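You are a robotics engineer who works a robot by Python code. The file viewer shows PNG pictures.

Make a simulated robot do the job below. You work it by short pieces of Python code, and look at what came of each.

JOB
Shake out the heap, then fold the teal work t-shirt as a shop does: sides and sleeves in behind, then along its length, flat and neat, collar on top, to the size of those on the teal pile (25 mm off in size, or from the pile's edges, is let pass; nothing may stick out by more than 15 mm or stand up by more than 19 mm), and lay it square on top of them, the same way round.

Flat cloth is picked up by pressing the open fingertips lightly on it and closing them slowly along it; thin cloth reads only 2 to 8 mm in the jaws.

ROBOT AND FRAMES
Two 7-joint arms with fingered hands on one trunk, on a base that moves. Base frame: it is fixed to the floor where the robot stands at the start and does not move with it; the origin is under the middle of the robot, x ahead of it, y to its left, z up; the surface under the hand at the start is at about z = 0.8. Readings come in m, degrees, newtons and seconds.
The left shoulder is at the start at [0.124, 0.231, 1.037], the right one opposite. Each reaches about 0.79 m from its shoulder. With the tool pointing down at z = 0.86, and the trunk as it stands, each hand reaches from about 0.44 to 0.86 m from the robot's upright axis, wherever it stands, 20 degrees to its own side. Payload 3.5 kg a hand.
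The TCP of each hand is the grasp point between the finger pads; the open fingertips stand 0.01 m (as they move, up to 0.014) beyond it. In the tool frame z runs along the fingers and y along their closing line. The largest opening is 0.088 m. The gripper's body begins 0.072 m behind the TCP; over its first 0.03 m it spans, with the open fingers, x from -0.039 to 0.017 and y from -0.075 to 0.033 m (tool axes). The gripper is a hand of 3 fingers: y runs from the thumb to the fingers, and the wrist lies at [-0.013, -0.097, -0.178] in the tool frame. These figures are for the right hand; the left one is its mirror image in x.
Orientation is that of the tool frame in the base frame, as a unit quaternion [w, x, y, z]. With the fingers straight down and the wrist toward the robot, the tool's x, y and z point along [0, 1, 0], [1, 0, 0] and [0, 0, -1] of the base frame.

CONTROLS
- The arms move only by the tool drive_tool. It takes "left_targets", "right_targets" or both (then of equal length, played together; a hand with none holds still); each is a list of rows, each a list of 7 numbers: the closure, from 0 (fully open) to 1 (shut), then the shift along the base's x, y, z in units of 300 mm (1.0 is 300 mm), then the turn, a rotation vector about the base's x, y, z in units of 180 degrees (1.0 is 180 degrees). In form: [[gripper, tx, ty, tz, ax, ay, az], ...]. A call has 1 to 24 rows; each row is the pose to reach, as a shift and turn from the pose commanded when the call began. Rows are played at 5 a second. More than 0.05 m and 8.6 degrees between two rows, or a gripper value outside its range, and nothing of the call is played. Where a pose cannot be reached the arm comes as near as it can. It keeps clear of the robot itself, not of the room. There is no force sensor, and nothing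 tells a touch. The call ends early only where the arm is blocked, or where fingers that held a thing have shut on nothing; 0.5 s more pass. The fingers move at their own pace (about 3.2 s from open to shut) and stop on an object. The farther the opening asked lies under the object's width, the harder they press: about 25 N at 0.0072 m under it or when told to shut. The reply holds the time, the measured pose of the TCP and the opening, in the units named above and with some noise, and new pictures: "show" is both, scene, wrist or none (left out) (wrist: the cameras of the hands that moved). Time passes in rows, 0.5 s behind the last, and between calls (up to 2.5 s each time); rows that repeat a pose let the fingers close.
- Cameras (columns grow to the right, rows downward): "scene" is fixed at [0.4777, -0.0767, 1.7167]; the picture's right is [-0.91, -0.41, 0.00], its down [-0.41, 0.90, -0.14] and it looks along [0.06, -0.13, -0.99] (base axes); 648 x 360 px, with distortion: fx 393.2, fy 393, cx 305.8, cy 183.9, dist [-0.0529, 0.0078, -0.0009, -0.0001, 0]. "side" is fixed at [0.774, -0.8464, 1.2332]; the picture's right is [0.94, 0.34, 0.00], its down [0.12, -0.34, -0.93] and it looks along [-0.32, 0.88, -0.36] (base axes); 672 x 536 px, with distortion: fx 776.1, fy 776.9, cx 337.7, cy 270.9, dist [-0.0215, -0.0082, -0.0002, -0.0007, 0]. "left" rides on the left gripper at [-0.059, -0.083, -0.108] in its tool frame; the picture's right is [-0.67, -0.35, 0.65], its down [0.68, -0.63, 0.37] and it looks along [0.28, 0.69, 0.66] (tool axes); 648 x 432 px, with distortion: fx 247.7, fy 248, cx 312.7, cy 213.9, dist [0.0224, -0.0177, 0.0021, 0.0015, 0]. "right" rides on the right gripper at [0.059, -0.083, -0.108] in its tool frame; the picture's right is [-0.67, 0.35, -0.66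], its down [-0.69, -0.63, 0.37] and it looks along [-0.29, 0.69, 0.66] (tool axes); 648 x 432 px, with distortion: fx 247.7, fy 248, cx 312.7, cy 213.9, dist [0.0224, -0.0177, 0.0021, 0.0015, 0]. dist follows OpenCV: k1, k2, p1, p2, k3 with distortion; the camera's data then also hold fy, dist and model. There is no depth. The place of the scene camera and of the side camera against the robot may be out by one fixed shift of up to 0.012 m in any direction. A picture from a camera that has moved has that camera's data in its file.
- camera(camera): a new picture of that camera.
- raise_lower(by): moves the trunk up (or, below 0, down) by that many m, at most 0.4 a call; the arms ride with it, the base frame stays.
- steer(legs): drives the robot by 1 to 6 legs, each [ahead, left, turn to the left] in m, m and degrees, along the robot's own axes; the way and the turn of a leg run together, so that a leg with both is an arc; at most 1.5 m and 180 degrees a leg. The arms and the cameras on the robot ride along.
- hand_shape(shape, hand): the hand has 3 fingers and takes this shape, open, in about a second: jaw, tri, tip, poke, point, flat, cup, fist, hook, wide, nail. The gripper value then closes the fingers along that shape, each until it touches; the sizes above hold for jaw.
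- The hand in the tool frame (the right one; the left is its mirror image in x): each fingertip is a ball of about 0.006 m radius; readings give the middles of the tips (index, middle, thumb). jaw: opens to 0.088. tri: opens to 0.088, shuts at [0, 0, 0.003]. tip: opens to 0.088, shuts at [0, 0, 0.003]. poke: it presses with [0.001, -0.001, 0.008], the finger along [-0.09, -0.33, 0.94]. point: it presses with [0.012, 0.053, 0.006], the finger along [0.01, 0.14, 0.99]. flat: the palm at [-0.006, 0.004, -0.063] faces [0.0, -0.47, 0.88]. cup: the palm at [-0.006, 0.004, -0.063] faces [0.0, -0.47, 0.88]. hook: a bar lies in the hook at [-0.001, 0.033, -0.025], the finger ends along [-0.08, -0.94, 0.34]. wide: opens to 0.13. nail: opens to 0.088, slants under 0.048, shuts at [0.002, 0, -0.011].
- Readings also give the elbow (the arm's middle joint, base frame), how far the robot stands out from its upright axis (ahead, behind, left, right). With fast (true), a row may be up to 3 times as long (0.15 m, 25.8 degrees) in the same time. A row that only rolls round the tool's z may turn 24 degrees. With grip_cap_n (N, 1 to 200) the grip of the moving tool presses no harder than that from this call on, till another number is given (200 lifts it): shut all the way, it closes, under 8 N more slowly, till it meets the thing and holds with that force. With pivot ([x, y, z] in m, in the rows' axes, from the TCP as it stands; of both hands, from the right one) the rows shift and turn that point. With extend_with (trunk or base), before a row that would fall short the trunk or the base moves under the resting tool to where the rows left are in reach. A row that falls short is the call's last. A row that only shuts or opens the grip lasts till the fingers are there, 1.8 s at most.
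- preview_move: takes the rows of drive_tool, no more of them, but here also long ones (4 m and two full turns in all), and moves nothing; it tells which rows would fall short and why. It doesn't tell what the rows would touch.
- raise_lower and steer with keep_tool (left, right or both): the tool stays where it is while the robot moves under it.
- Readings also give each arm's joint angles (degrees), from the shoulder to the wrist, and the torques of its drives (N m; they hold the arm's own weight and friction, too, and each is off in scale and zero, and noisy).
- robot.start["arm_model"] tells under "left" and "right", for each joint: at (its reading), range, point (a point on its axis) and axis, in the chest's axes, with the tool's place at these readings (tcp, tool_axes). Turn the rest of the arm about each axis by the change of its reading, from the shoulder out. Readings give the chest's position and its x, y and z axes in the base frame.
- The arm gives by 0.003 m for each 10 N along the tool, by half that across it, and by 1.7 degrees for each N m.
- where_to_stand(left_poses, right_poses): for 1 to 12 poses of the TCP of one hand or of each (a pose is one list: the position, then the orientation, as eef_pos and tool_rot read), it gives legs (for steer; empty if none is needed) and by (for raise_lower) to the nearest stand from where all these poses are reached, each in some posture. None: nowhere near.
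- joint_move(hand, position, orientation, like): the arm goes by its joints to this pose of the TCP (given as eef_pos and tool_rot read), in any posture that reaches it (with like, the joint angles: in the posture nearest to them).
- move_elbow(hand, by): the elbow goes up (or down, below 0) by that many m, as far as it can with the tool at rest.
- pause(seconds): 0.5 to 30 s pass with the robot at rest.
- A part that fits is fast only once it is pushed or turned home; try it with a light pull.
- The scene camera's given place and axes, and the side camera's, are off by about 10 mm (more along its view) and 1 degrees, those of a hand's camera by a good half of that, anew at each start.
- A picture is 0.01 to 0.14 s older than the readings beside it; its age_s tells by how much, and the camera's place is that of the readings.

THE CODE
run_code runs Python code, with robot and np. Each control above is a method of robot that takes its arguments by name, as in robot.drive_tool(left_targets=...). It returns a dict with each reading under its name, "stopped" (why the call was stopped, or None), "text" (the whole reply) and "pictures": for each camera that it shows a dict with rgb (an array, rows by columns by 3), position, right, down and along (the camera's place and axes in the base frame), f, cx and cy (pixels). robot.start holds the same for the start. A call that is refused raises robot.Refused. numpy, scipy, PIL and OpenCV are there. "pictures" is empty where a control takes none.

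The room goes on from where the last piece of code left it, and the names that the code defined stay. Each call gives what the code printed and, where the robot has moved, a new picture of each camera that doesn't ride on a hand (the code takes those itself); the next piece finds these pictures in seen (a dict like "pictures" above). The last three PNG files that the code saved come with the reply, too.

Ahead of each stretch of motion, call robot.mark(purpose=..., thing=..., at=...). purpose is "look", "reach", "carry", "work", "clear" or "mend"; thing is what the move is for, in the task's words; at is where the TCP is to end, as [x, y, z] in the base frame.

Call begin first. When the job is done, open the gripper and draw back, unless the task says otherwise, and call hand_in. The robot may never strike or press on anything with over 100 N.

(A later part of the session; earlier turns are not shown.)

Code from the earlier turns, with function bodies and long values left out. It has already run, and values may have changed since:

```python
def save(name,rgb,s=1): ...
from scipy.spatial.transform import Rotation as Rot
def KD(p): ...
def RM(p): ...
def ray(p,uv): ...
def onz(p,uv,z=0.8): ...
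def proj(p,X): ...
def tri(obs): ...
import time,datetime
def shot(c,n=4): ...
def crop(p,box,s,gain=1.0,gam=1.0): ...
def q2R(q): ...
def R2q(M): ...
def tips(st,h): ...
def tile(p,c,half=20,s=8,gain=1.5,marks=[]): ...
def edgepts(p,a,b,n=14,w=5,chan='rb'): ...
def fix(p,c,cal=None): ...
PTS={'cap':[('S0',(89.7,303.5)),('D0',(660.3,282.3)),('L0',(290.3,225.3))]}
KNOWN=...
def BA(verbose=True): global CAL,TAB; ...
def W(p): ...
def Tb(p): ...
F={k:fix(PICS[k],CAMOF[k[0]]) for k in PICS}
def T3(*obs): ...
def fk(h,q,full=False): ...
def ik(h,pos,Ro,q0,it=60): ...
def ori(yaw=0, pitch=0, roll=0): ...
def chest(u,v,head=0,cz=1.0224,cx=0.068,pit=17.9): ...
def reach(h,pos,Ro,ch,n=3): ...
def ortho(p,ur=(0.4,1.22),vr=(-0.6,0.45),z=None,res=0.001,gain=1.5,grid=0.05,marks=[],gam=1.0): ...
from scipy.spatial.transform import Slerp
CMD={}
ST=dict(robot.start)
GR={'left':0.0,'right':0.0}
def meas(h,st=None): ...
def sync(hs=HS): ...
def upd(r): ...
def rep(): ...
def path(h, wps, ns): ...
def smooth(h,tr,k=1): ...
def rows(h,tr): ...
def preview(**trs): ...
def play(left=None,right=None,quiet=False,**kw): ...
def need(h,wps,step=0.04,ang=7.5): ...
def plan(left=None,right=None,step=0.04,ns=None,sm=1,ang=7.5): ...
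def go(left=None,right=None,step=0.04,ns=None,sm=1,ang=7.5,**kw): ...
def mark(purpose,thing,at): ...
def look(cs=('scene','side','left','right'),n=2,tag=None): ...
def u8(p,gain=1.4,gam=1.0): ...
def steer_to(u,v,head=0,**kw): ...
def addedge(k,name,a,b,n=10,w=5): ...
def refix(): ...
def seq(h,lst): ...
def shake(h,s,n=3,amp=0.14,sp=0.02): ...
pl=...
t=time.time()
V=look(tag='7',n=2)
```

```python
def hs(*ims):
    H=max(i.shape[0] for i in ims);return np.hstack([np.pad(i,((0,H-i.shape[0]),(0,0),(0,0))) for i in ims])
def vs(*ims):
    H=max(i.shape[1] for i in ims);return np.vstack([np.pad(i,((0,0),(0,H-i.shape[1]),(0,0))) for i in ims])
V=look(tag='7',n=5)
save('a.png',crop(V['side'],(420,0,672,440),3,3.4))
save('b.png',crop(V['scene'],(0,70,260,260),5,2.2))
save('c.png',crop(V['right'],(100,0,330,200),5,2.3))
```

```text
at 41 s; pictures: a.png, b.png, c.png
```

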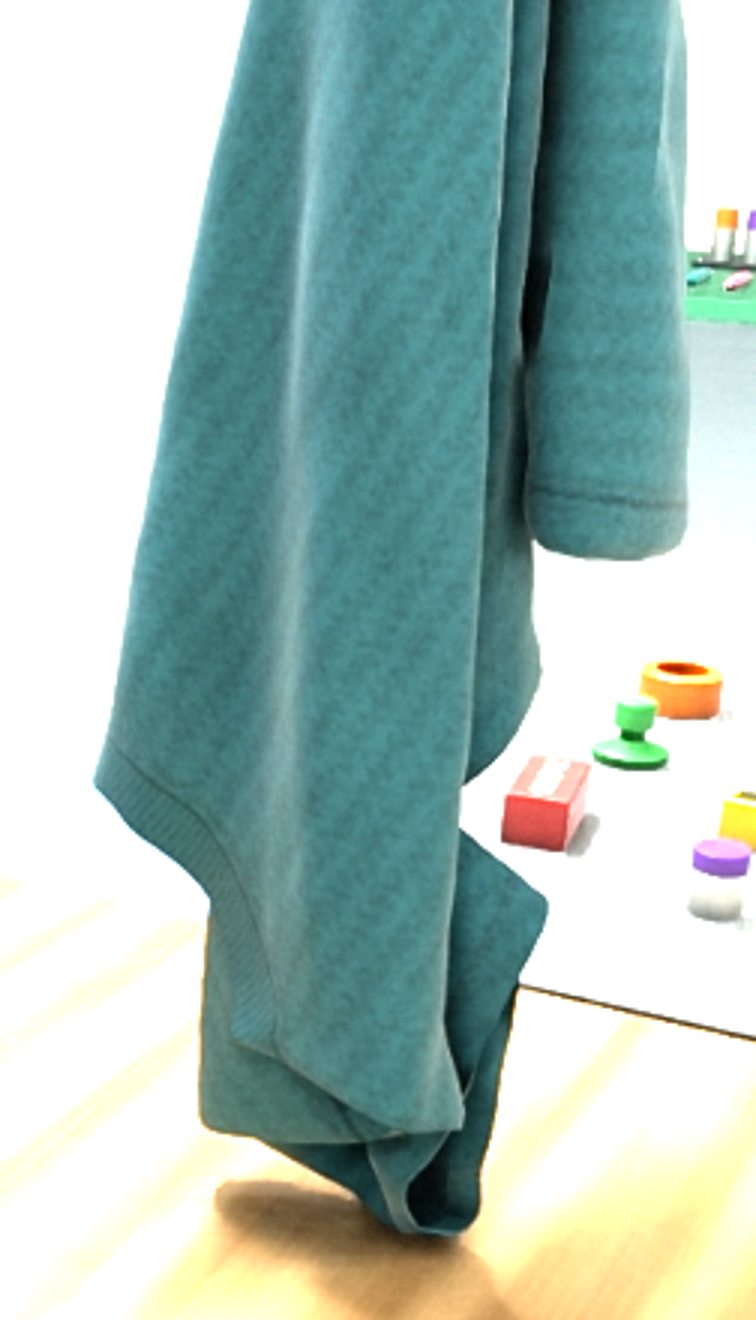

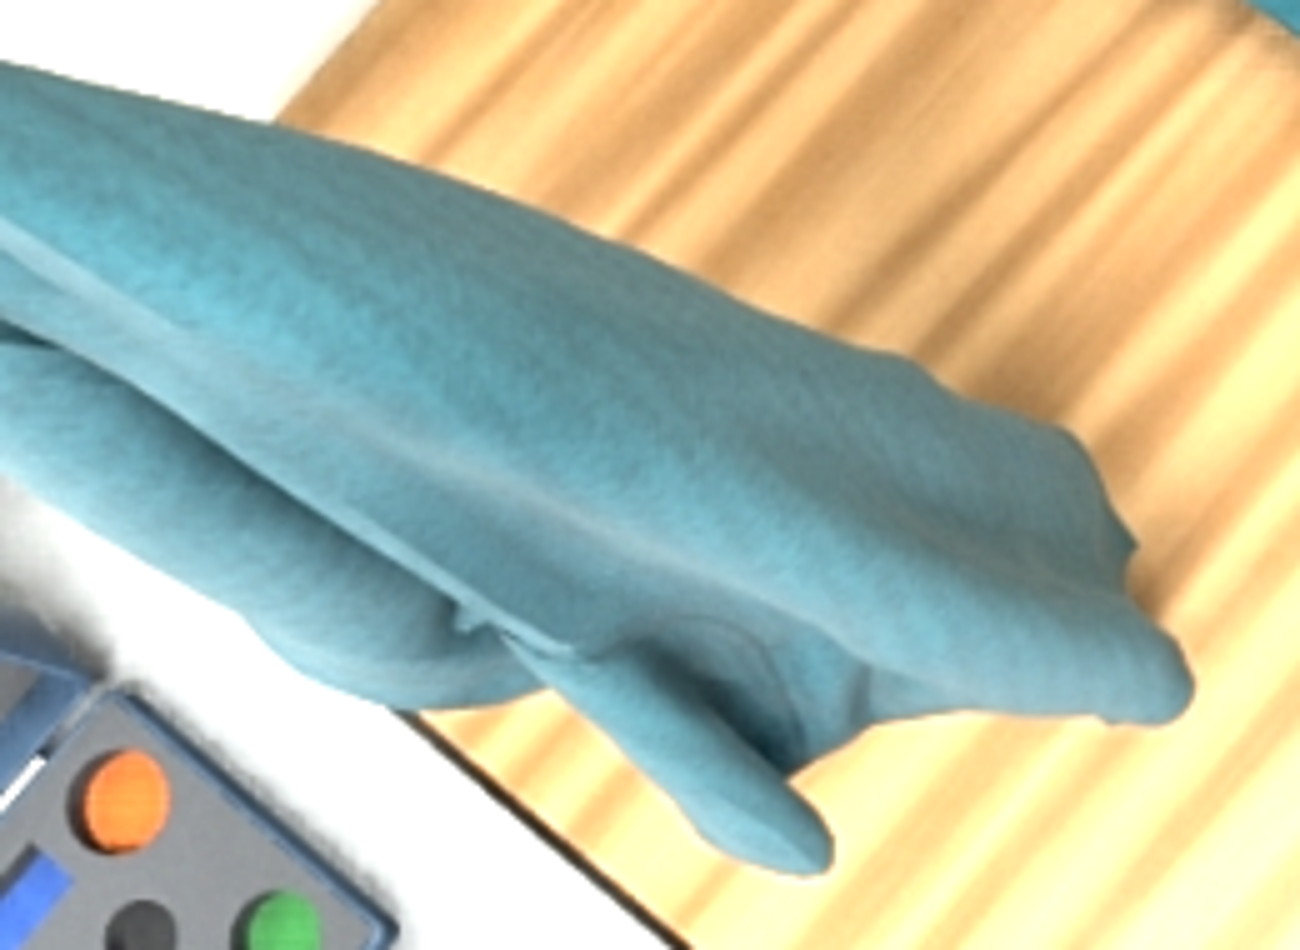

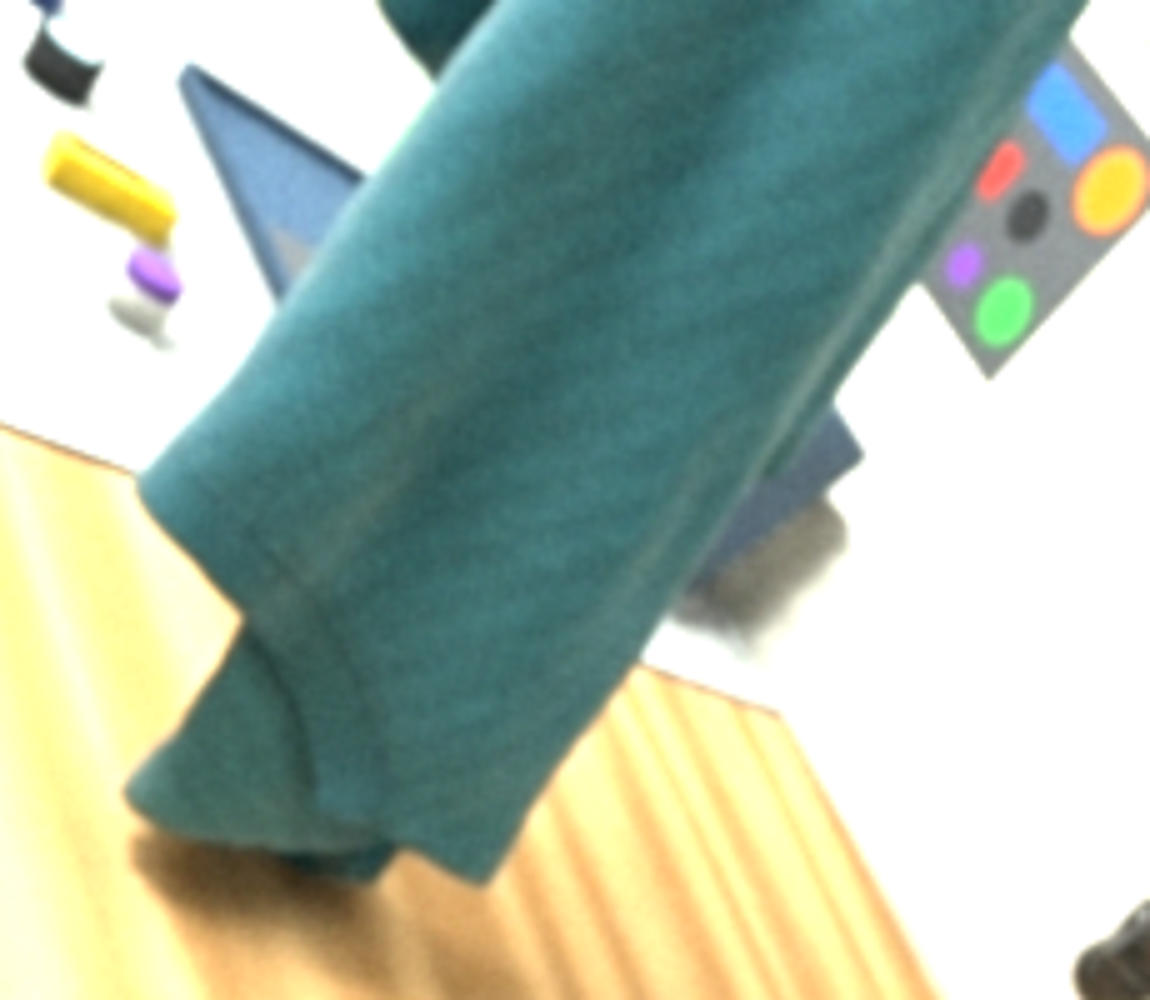

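```python
d=lambda x,y:('D7',(420+x/3-.33,y/3-.33));r_=lambda x,y:('R7',(100+x/5-.4,y/5-.4));s_=lambda x,y:('S7',(x/5-.4,70+y/5-.4))
print('cap',proj(F['R7'],W(Tb([0.849,0.2518,0.8301]))),r_(157,273))
print('fold1',T3(d(461,1127),r_(487,885)))
print('fold1',T3(d(461,1127),r_(487,885),s_(1075,435)))
print('collar end',T3(d(235,1040),r_(320,808)))
print('collar end',T3(d(235,1040),r_(320,808),s_(1135,545)))
print('collar mid',T3(d(95,780),r_(140,490),s_(1190,680)))
print('fold2',T3(d(203,1128),r_(127,797)))
print('cuff low',T3(d(450,1235),r_(372,880)))
print('cuff up',T3(d(547,905),s_(900,352)))
for nm,uv in(('other sleeve?',(830,860)),('seam',(790,775))):
    print(nm,[Tb(onz(F['S7'],[s_(*uv)[1]],z))[0] for z in(0.9,1.0,1.1)])
```

```text
cap [[129.6187  54.4776]] ('R7', (131.0, 54.2))
fold1 (array([0.768 , 0.0394, 0.8657]), [[-2.5, 3.8], [1.1, -1.8]])
fold1 (array([0.7575, 0.0273, 0.8704]), [[-16.8, 1.7], [0.1, 0.8], [-7.4, -1.8]])
collar end (array([0.6907, 0.0428, 0.8806]), [[0.8, -1.2], [-0.5, 0.8]])
collar end (array([0.6896, 0.0424, 0.8806]), [[-0.4, -1.3], [-1.1, 0.8], [-0.8, -0.5]])
collar mid (array([0.6173, 0.0735, 0.9538]), [[-1.2, -3.6], [1.9, 4.6], [-0.7, 1.6]])
fold2 (array([0.6647, 0.0872, 0.8214]), [[2.1, -2.9], [-1.2, 2.0]])
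cuff low (array([0.7604, 0.078 , 0.8091]), [[0.7, -1.0], [-0.3, 0.6]])
cuff up (array([0.7909, 0.0389, 0.9537]), [[2.3, -0.6], [1.0, 0.3]])
other sleeve? [array([0.6992, 0.2217, 0.9   ]), array([0.6716, 0.1998, 1.    ]), array([0.644 , 0.1778, 1.1   ])]
seam [array([0.7352, 0.2054, 0.9   ]), array([0.7032, 0.1854, 1.    ]), array([0.6712, 0.1655, 1.1   ])]
at 41 s; pictures: none, as the robot has not moved
```

```python
def frame(z,y):
    z=np.array(z,float);z/=np.linalg.norm(z);y=np.array(y,float);y-=z*(y@z);y/=np.linalg.norm(y);return np.c_[np.cross(y,z),y,z]
def dirv(az,el): return np.array([np.cos(np.radians(az))*np.cos(np.radians(el)),np.sin(np.radians(az))*np.cos(np.radians(el)),np.sin(np.radians(el))])
OG=frame(dirv(-5,-25),dirv(85,0))
mark('reach','sleeve of the teal work t-shirt',[0.60,0.085,0.935])
pl=plan(left=[([0.72,0.12,1.57],None,1)],right=[([0.595,0.085,0.94],OG,0.4)])
preview(**pl)
t=time.time()
play(**pl);print(time.time()-t)
V=look(('scene','side','right'),tag='8',n=2)
save('a.png',hs(crop(V['side'],(300,0,672,440),2,3.0),crop(V['right'],(0,0,500,432),2,1.8)))
```

```text
every row is in reach
left fingertips at the last pose, as now bent (base frame): [[0.731, -0.065, 1.576], [0.732, -0.048, 1.569], [0.726, -0.055, 1.572]]
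right fingertips at the last pose, as now bent (base frame): [[0.612, -0.012, 0.935], [0.619, -0.014, 0.948], [0.581, -0.107, 0.941]]
t 45.0 stopped None base [0.0846 0.0664] 0.2 chest [0.0576 0.0648 1.3573] 0.3 [-0.431, 0.023]
left [0.7187 0.1207 1.5712] err mm [-1.3  0.7  1.2] deg 0.2 open 0.0 q [97.5, 42.1, -42.0, 66.3, 85.2, -59.6, 43.6] elb [0.39 0.39 1.47]
right [0.5925 0.0865 0.9412] err mm [-2.5  1.5  1.2] deg 0.1 open 0.0517 q [23.4, 11.8, -49.9, 77.0, -17.9, -22.6, -16.1] elb [ 0.24 -0.21  1.09]
44.16194534301758
at 46 s; pictures: scene, side, a.png
```

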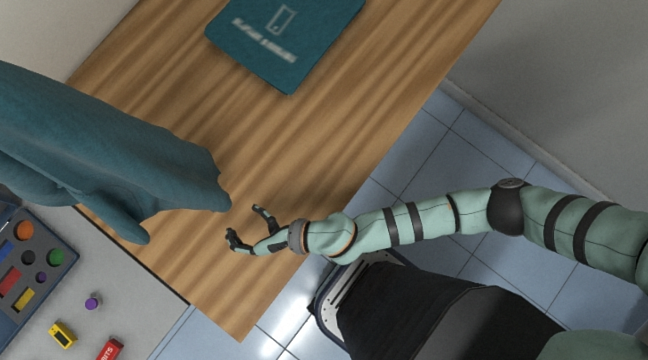

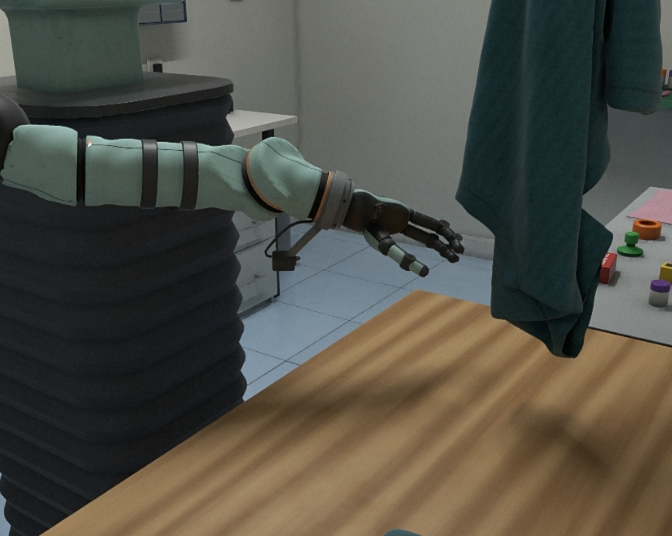

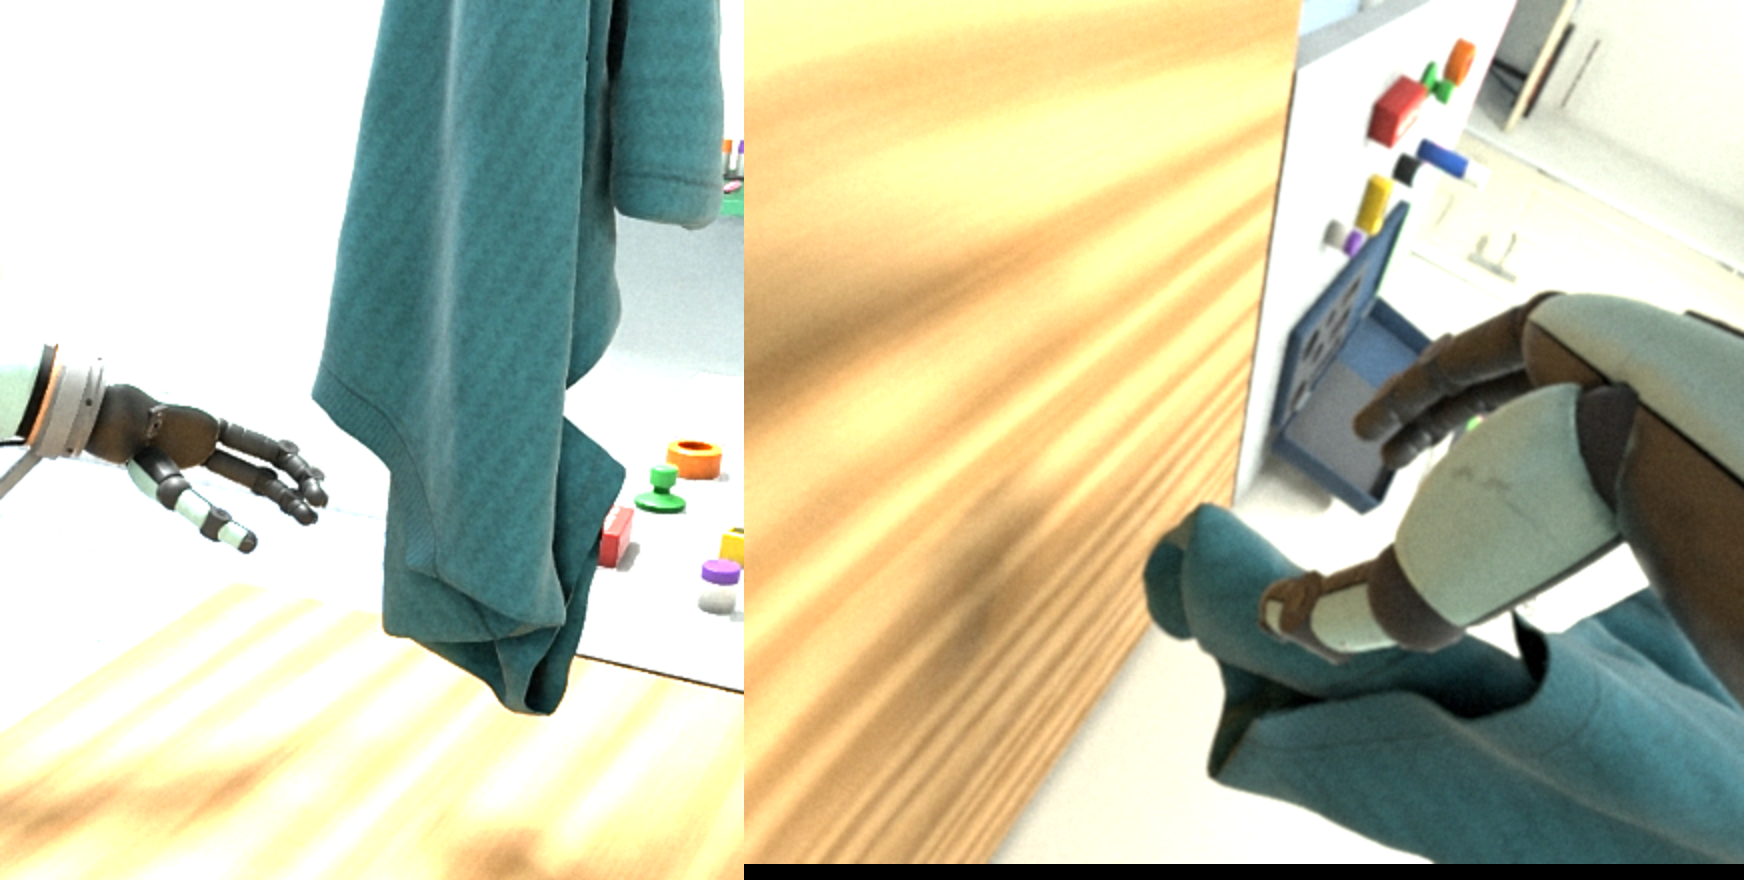

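```python
d=lambda x,y:('D8',(300+x/2-.25,y/2-.25));r_=lambda x,y:('R8',((x-744)/2-.25,y/2-.25))
for q in[(1205,507),(1188,540),(1185,590),(1200,635),(1225,660)]: print(q,T3(d(385,632),r_(*q)))
print('fold1',T3(d(560,622),r_(1212,775)))
print('collar end',T3(d(408,563),r_(1340,702)),T3(d(408,563),r_(1385,690)))
print('collar mid',T3(d(315,397),r_(1540,690)))
print('cuff',T3(d(545,712),r_(1146,580)))
TRp=tips(ST,'right');uv=proj(F['D8'],TRp)
save('a.png',hs(tile(F['D8'],uv.mean(0),32,8,2,uv),crop(V['right'],(180,220,440,420),4,2.6)))
```

```text
(1205, 507) (array([0.6614, 0.0946, 0.8904]), [[0.9, -2.9], [-4.4, -0.4]])
(1188, 540) (array([0.6658, 0.0825, 0.8936]), [[0.3, -1.0], [-1.5, -0.1]])
(1185, 590) (array([0.6721, 0.0673, 0.9017]), [[0.6, -1.8], [-2.8, -0.1]])
(1200, 635) (array([0.6775, 0.0557, 0.9115]), [[1.4, -5.5], [-8.3, -0.1]])
(1225, 660) (array([0.68  , 0.0507, 0.9195]), [[2.2, -10.5], [-15.4, -0.2]])
fold1 (array([0.7735, 0.025 , 0.9457]), [[0.2, -0.9], [-1.0, 0.0]])
collar end (array([0.6842, 0.0569, 0.9611]), [[-0.4, -15.4], [-20.2, -2.2]]) (array([0.6785, 0.0643, 0.9662]), [[-2.5, -23.4], [-31.0, -4.0]])
collar mid (array([0.6196, 0.0784, 1.0183]), [[-0.6, -1.5], [-3.1, -0.9]])
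cuff (array([0.7547, 0.0832, 0.8685]), [[-0.1, 0.2], [0.2, 0.0]])
at 46 s; pictures: a.png
```

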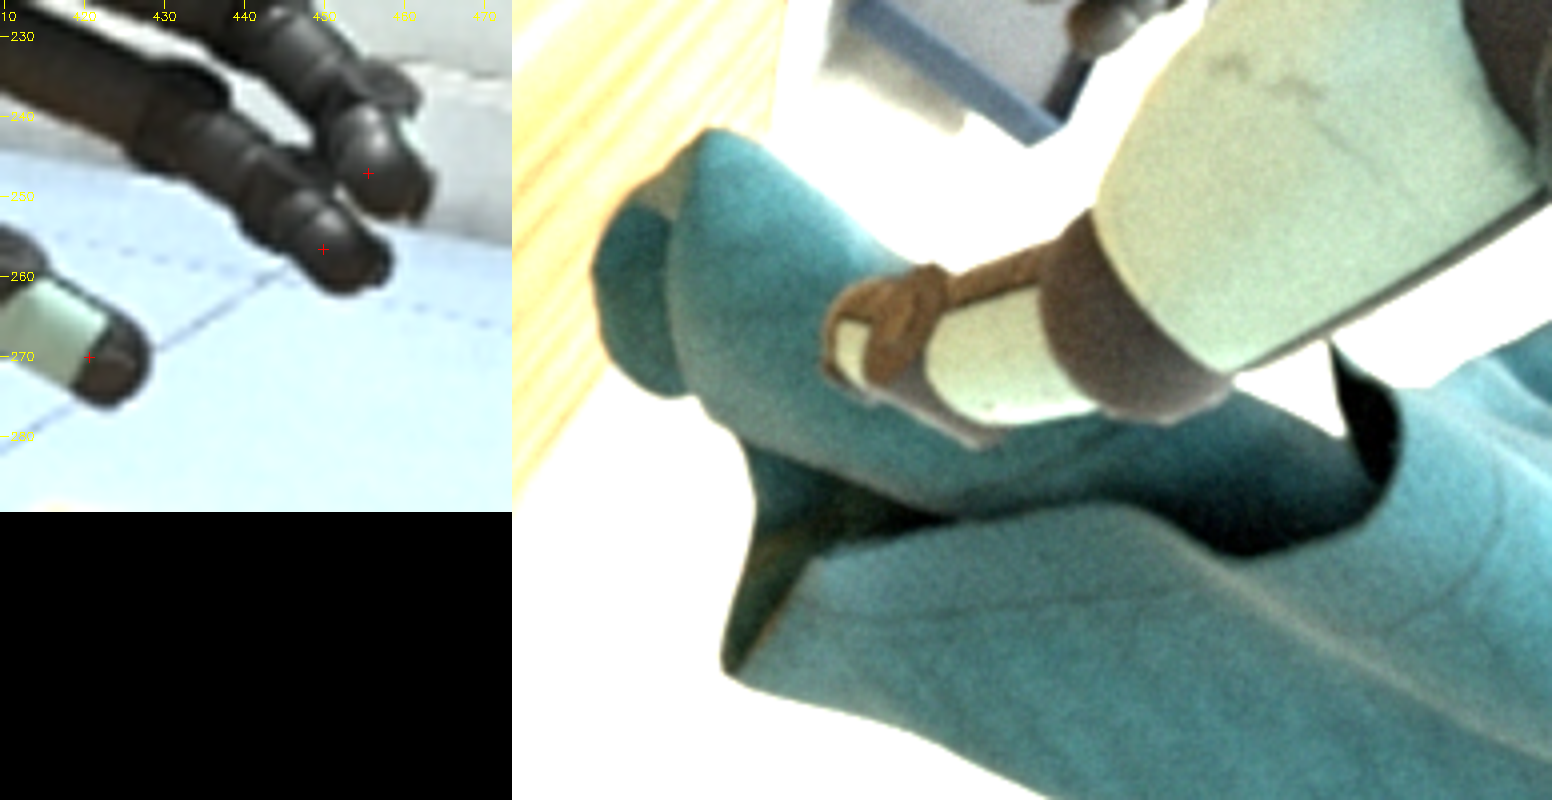

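```python
KNOWN+=[('D8',(422.8,270.8),TRp[2],1),('D8',(452.6,256.8),TRp[0],1),('D8',(457.6,247.5),TRp[1],1)]
PTS['cap']+=[('R7',(131.0,54.2)),('R8',((1354-744)/2-.25,243/2-.25))]
mark('reach','sleeve of the teal work t-shirt',[0.684,0.079,0.911])
go(right=[([0.64,0.082,0.922],None,0.22),([0.684,0.079,0.911],None,0.22)],ns=[3,3])
V=look(('side','right'),n=1)
save('a.png',hs(crop(V['side'],(400,150,640,400),3,3.0),crop(V['right'],(100,100,500,432),2.2,1.8)))
```

```text
t 47.9 stopped None base [0.0846 0.0664] 0.2 chest [0.0581 0.0648 1.3573] 0.3 [-0.431, 0.023]
left [0.7189 0.1206 1.5713] err mm [-1.1  0.6  1.3] deg 0.2 open 0.0 q [97.5, 42.1, -42.0, 66.4, 85.2, -59.7, 43.7] elb [0.39 0.39 1.47]
right [0.6826 0.0785 0.9118] err mm [-1.4 -0.5  0.8] deg 0.1 open 0.0686 q [36.5, -0.2, -35.7, 39.9, -31.6, 2.6, -21.2] elb [ 0.29 -0.14  1.13]
at 48 s; pictures: scene, side, a.png
```

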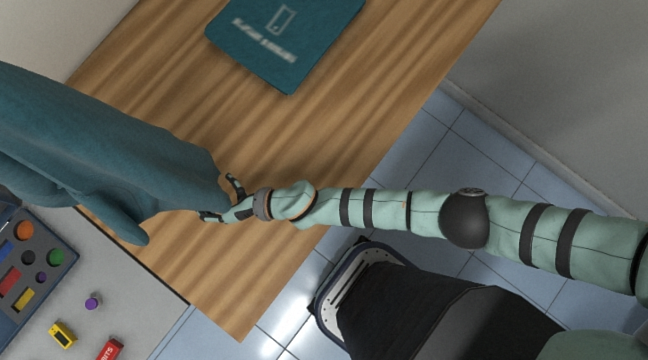

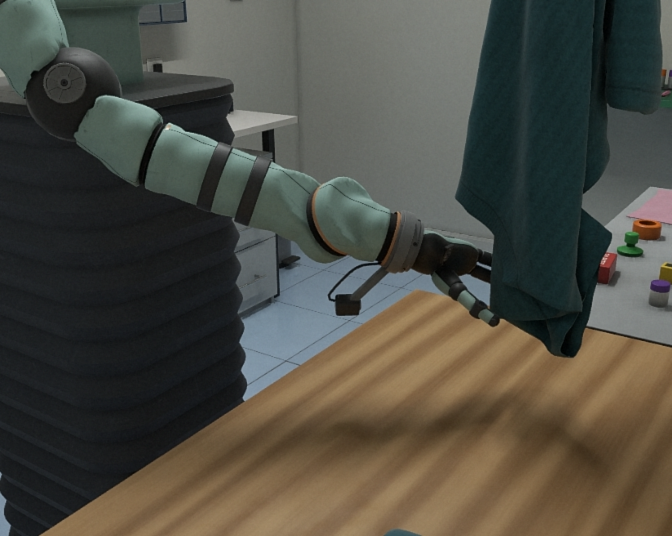

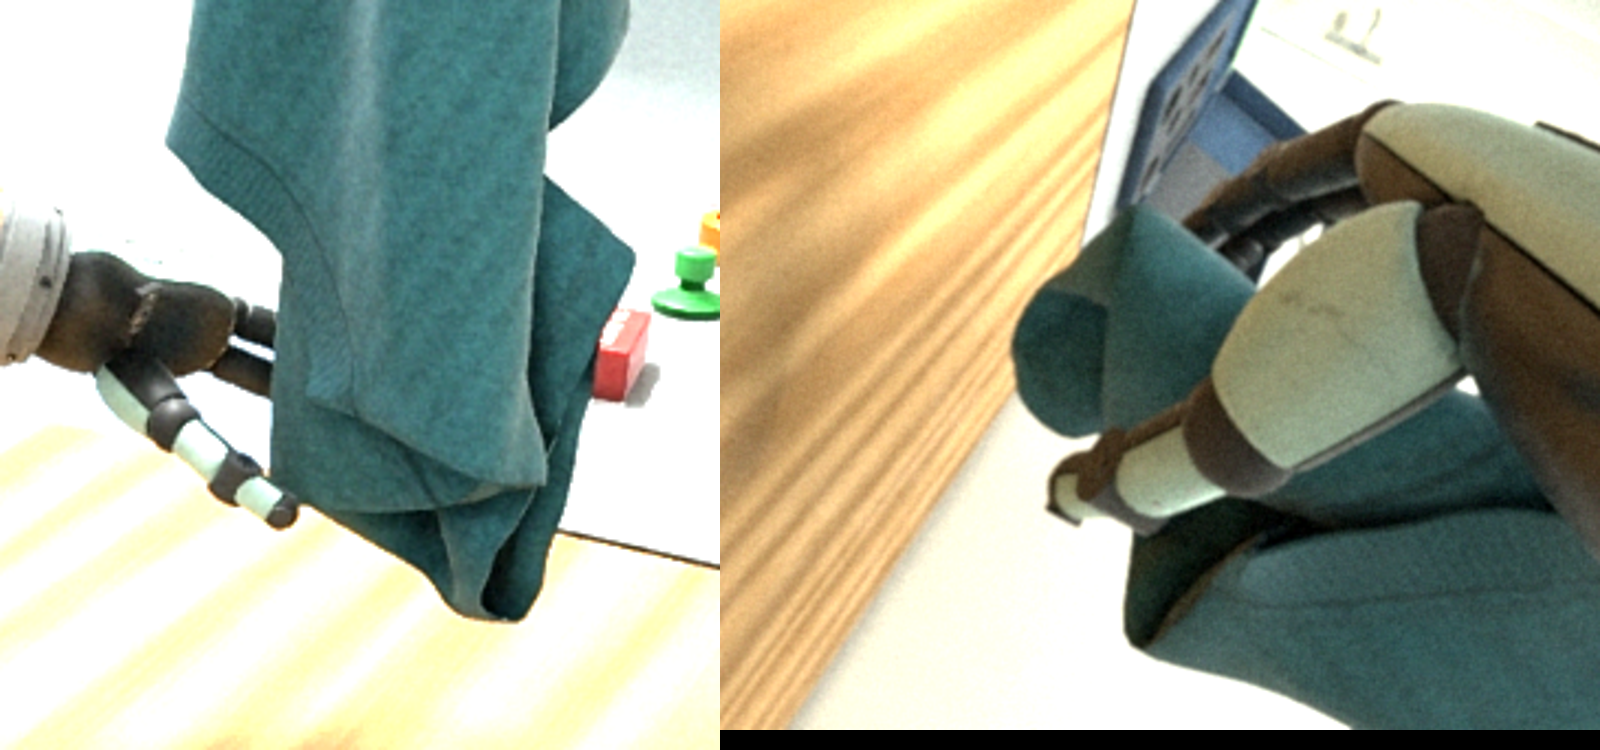

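```python
mark('work','pinch the sleeve of the teal work t-shirt',[0.684,0.079,0.924])
go(right=[([0.684,0.079,0.924],None,0.4),(None,None,1)],ns=[2,2],sm=0)
V=look(('side','right'),n=1)
print(ST['right_fingertips'])
save('a.png',hs(crop(V['side'],(400,150,640,400),3,3.0),crop(V['right'],(100,100,500,432),2.2,1.8)))
```

```text
t 50.5 stopped None base [0.0846 0.0664] 0.2 chest [0.058  0.0647 1.3573] 0.3 [-0.431, 0.023]
left [0.7188 0.1205 1.5714] err mm [-1.2  0.5  1.4] deg 0.2 open 0.0 q [97.5, 42.1, -42.0, 66.4, 85.2, -59.7, 43.7] elb [0.39 0.39 1.47]
right [0.6824 0.0781 0.9248] err mm [-1.6 -0.9  0.8] deg 0.1 open 0.013 q [36.9, 3.5, -42.1, 45.8, -27.1, -2.5, -16.2] elb [ 0.3  -0.15  1.13]
[[0.0022, 0.0077, 0.0024], [-0.0092, 0.0079, 0.001], [0.0002, -0.0059, -0.0014]]
at 51 s; pictures: scene, side, a.png
```

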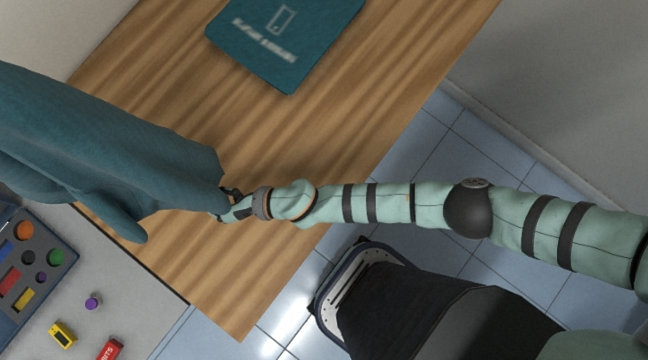

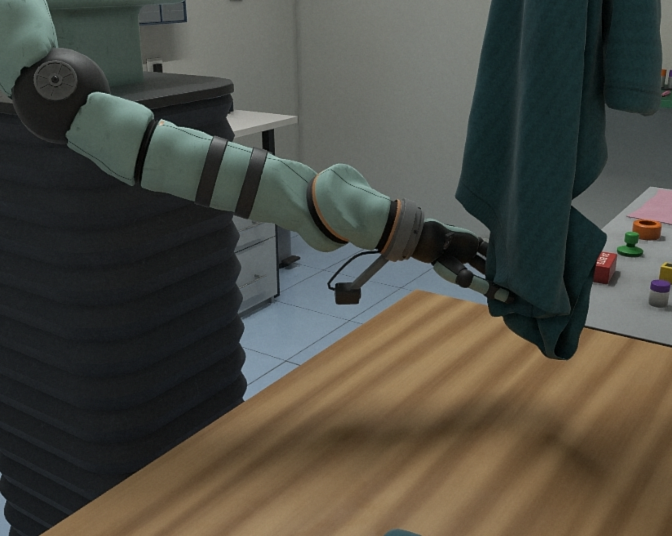

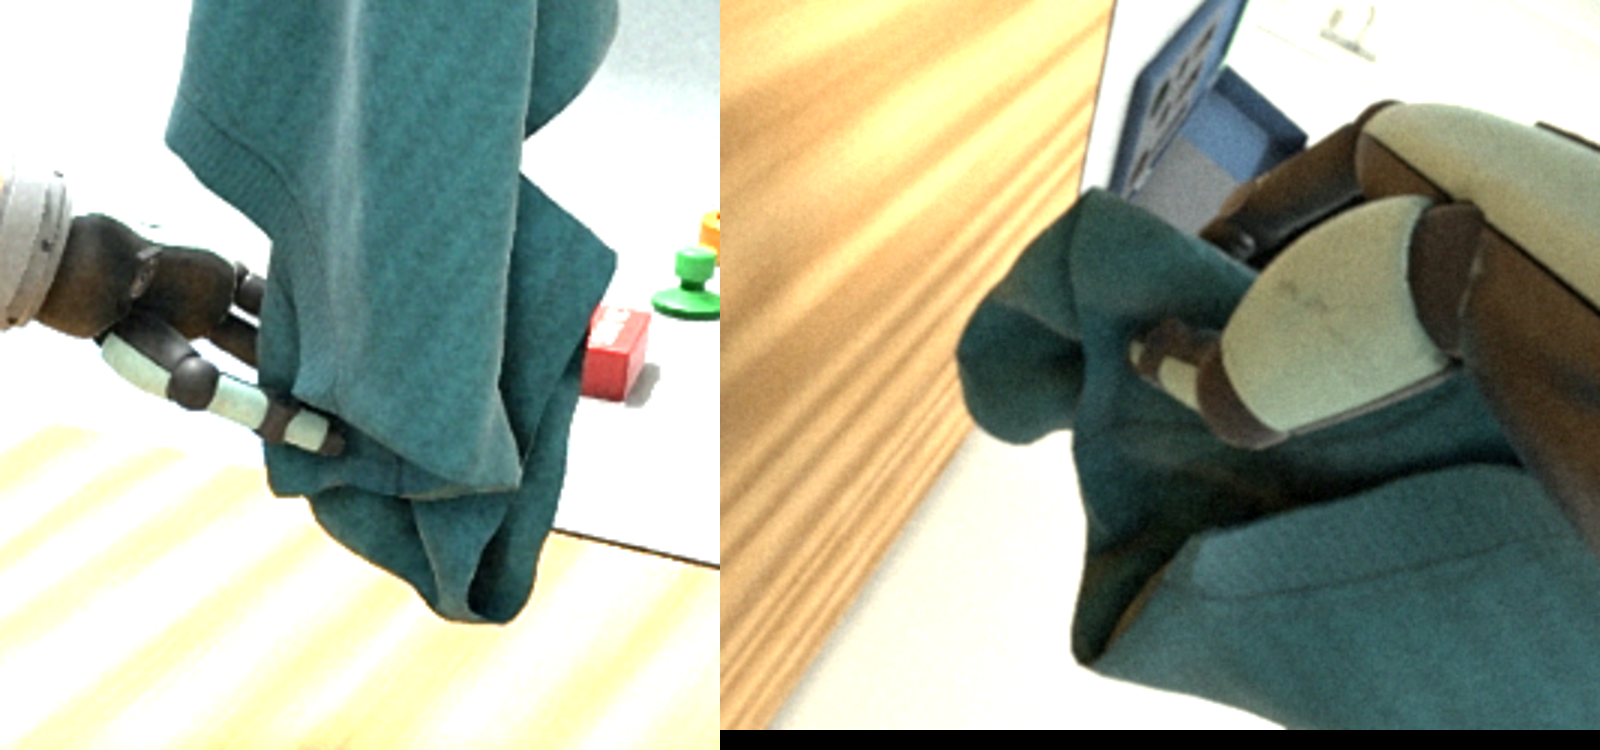

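```python
mark('work','shake out the t-shirt: hang it from one shoulder',[0.72,0.0,1.54])
ORH=ori(15,45,10)
mid=Slerp([0,1],Rot.from_matrix([CMD['right'][1],ORH]))(0.55).as_matrix()
pl=plan(left=[([0.72,0.17,1.55],None,1),([0.72,0.28,1.36],ori(-25,35,-15),1),([0.68,0.25,1.2],ori(-35,25,-10),1),([0.68,0.245,1.19],None,0.5),([0.56,0.33,1.2],ori(-35,30,0),0.2)],
        right=[([0.675,0.05,0.96],None,1),([0.68,-0.08,1.24],mid,1),([0.72,0.0,1.54],ORH,1),(None,None,1),(None,None,1)],ns=[3,8,8,5,5],sm=1)
preview(**pl)
t=time.time()
play(**pl);print(time.time()-t)
V=look(tag='9',n=2)
save('a.png',np.hstack([u8(V['left']),u8(V['right'])]),1.2)
save('b.png',hs(crop(V['side'],(350,0,672,480),2,3.0),crop(V['scene'],(0,0,330,360),960/360,2.0)))
```

```text
every row is in reach
left fingertips at the last pose, as now bent (base frame): [[0.715, 0.07, 1.194], [0.719, 0.088, 1.191], [0.712, 0.082, 1.193]]
right fingertips at the last pose, as now bent (base frame): [[0.704, -0.167, 1.545], [0.704, -0.179, 1.543], [0.693, -0.171, 1.537]]
t 59.3 stopped None base [0.0846 0.0664] 0.2 chest [0.0568 0.0655 1.3578] 0.2 [-0.431, 0.023]
left [0.5576 0.3309 1.2019] err mm [-2.4  0.9  1.9] deg 0.2 open 0.0722 q [20.6, 78.8, -23.6, 118.3, 79.9, -28.1, 14.7] elb [0.18 0.59 1.31]
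right [0.7169 0.0005 1.5422] err mm [-3.1  0.5  2.2] deg 0.2 open 0.0 q [85.1, 36.7, -27.6, 80.2, 61.0, -70.7, 54.6] elb [ 0.4  -0.25  1.4 ]
167.94746160507202
at 61 s; pictures: scene, side, a.png, b.png
```

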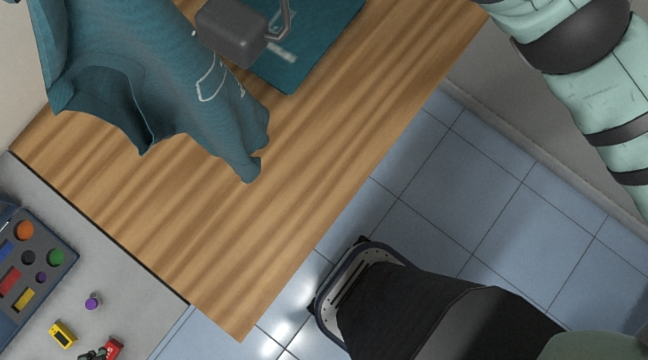

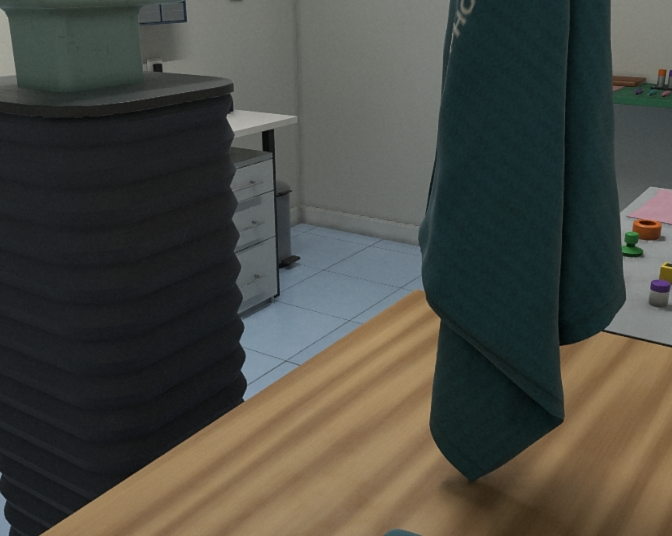

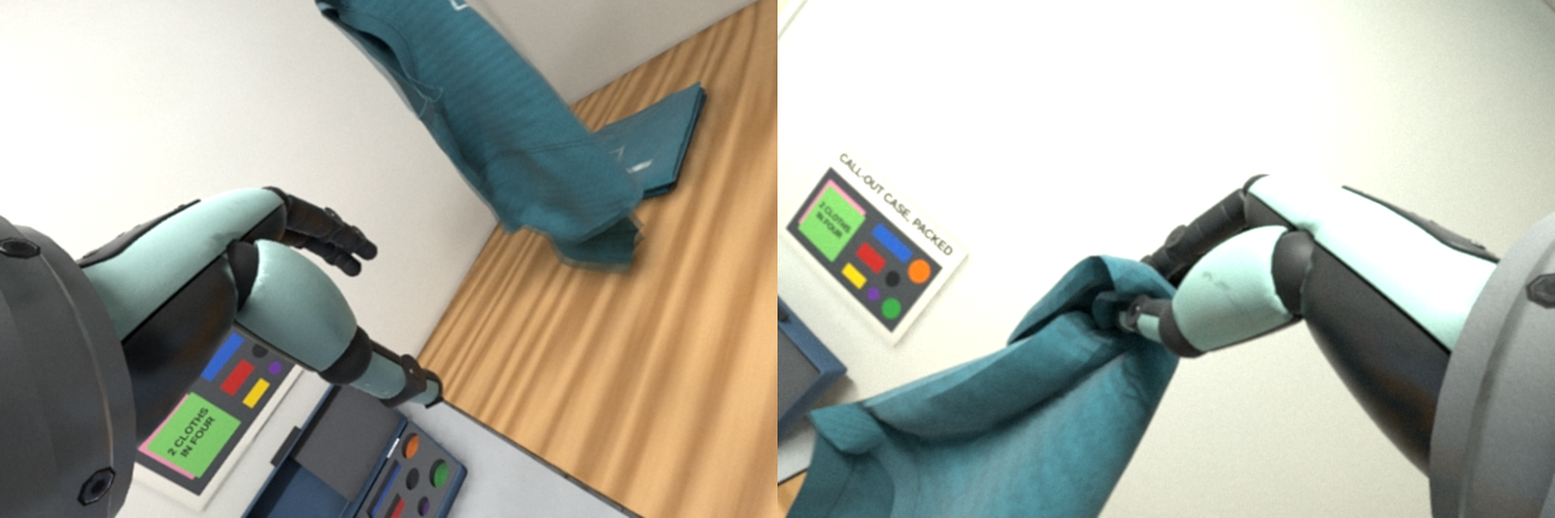

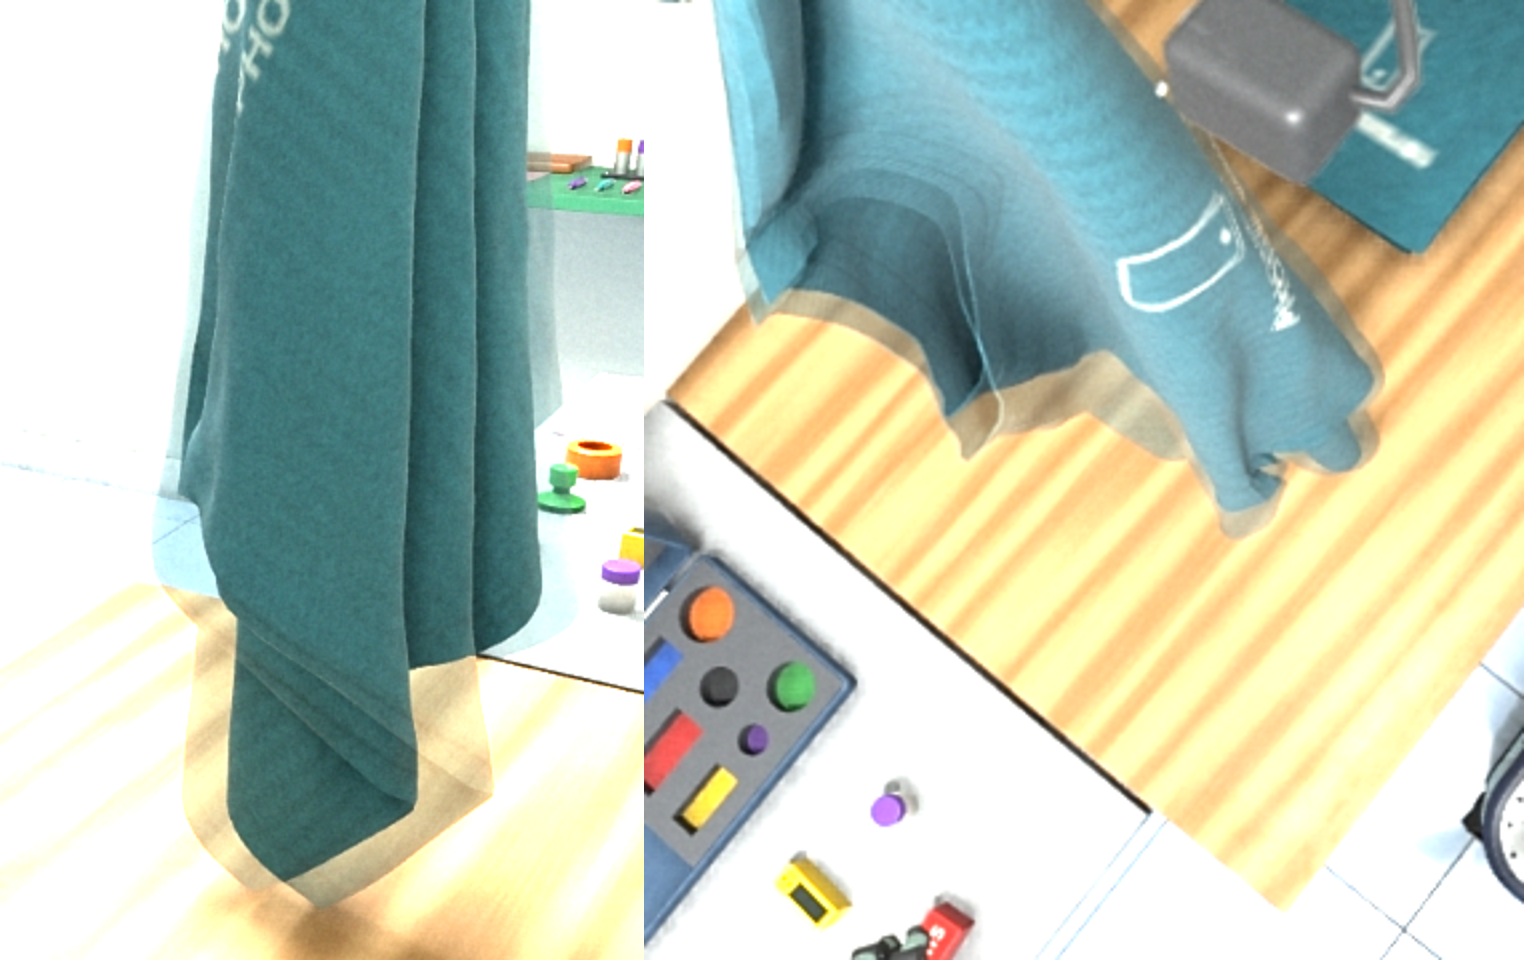

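```python
upd(robot.pause(seconds=2.0))
V=look(('scene','left','side'),tag='10',n=1)
V2=look(('scene','left'),n=1)
print(np.abs(V['scene']['rgb']-V2['scene']['rgb']).mean())
save('a.png',crop(V['left'],(250,0,600,260),4,1.9))
save('b.png',hs(crop(V['scene'],(20,0,300,220),3,2.0),crop(V2['scene'],(20,0,300,220),3,2.0)))
```

```text
1.7257287379972566
at 66 s; pictures: scene, side, a.png, b.png
```

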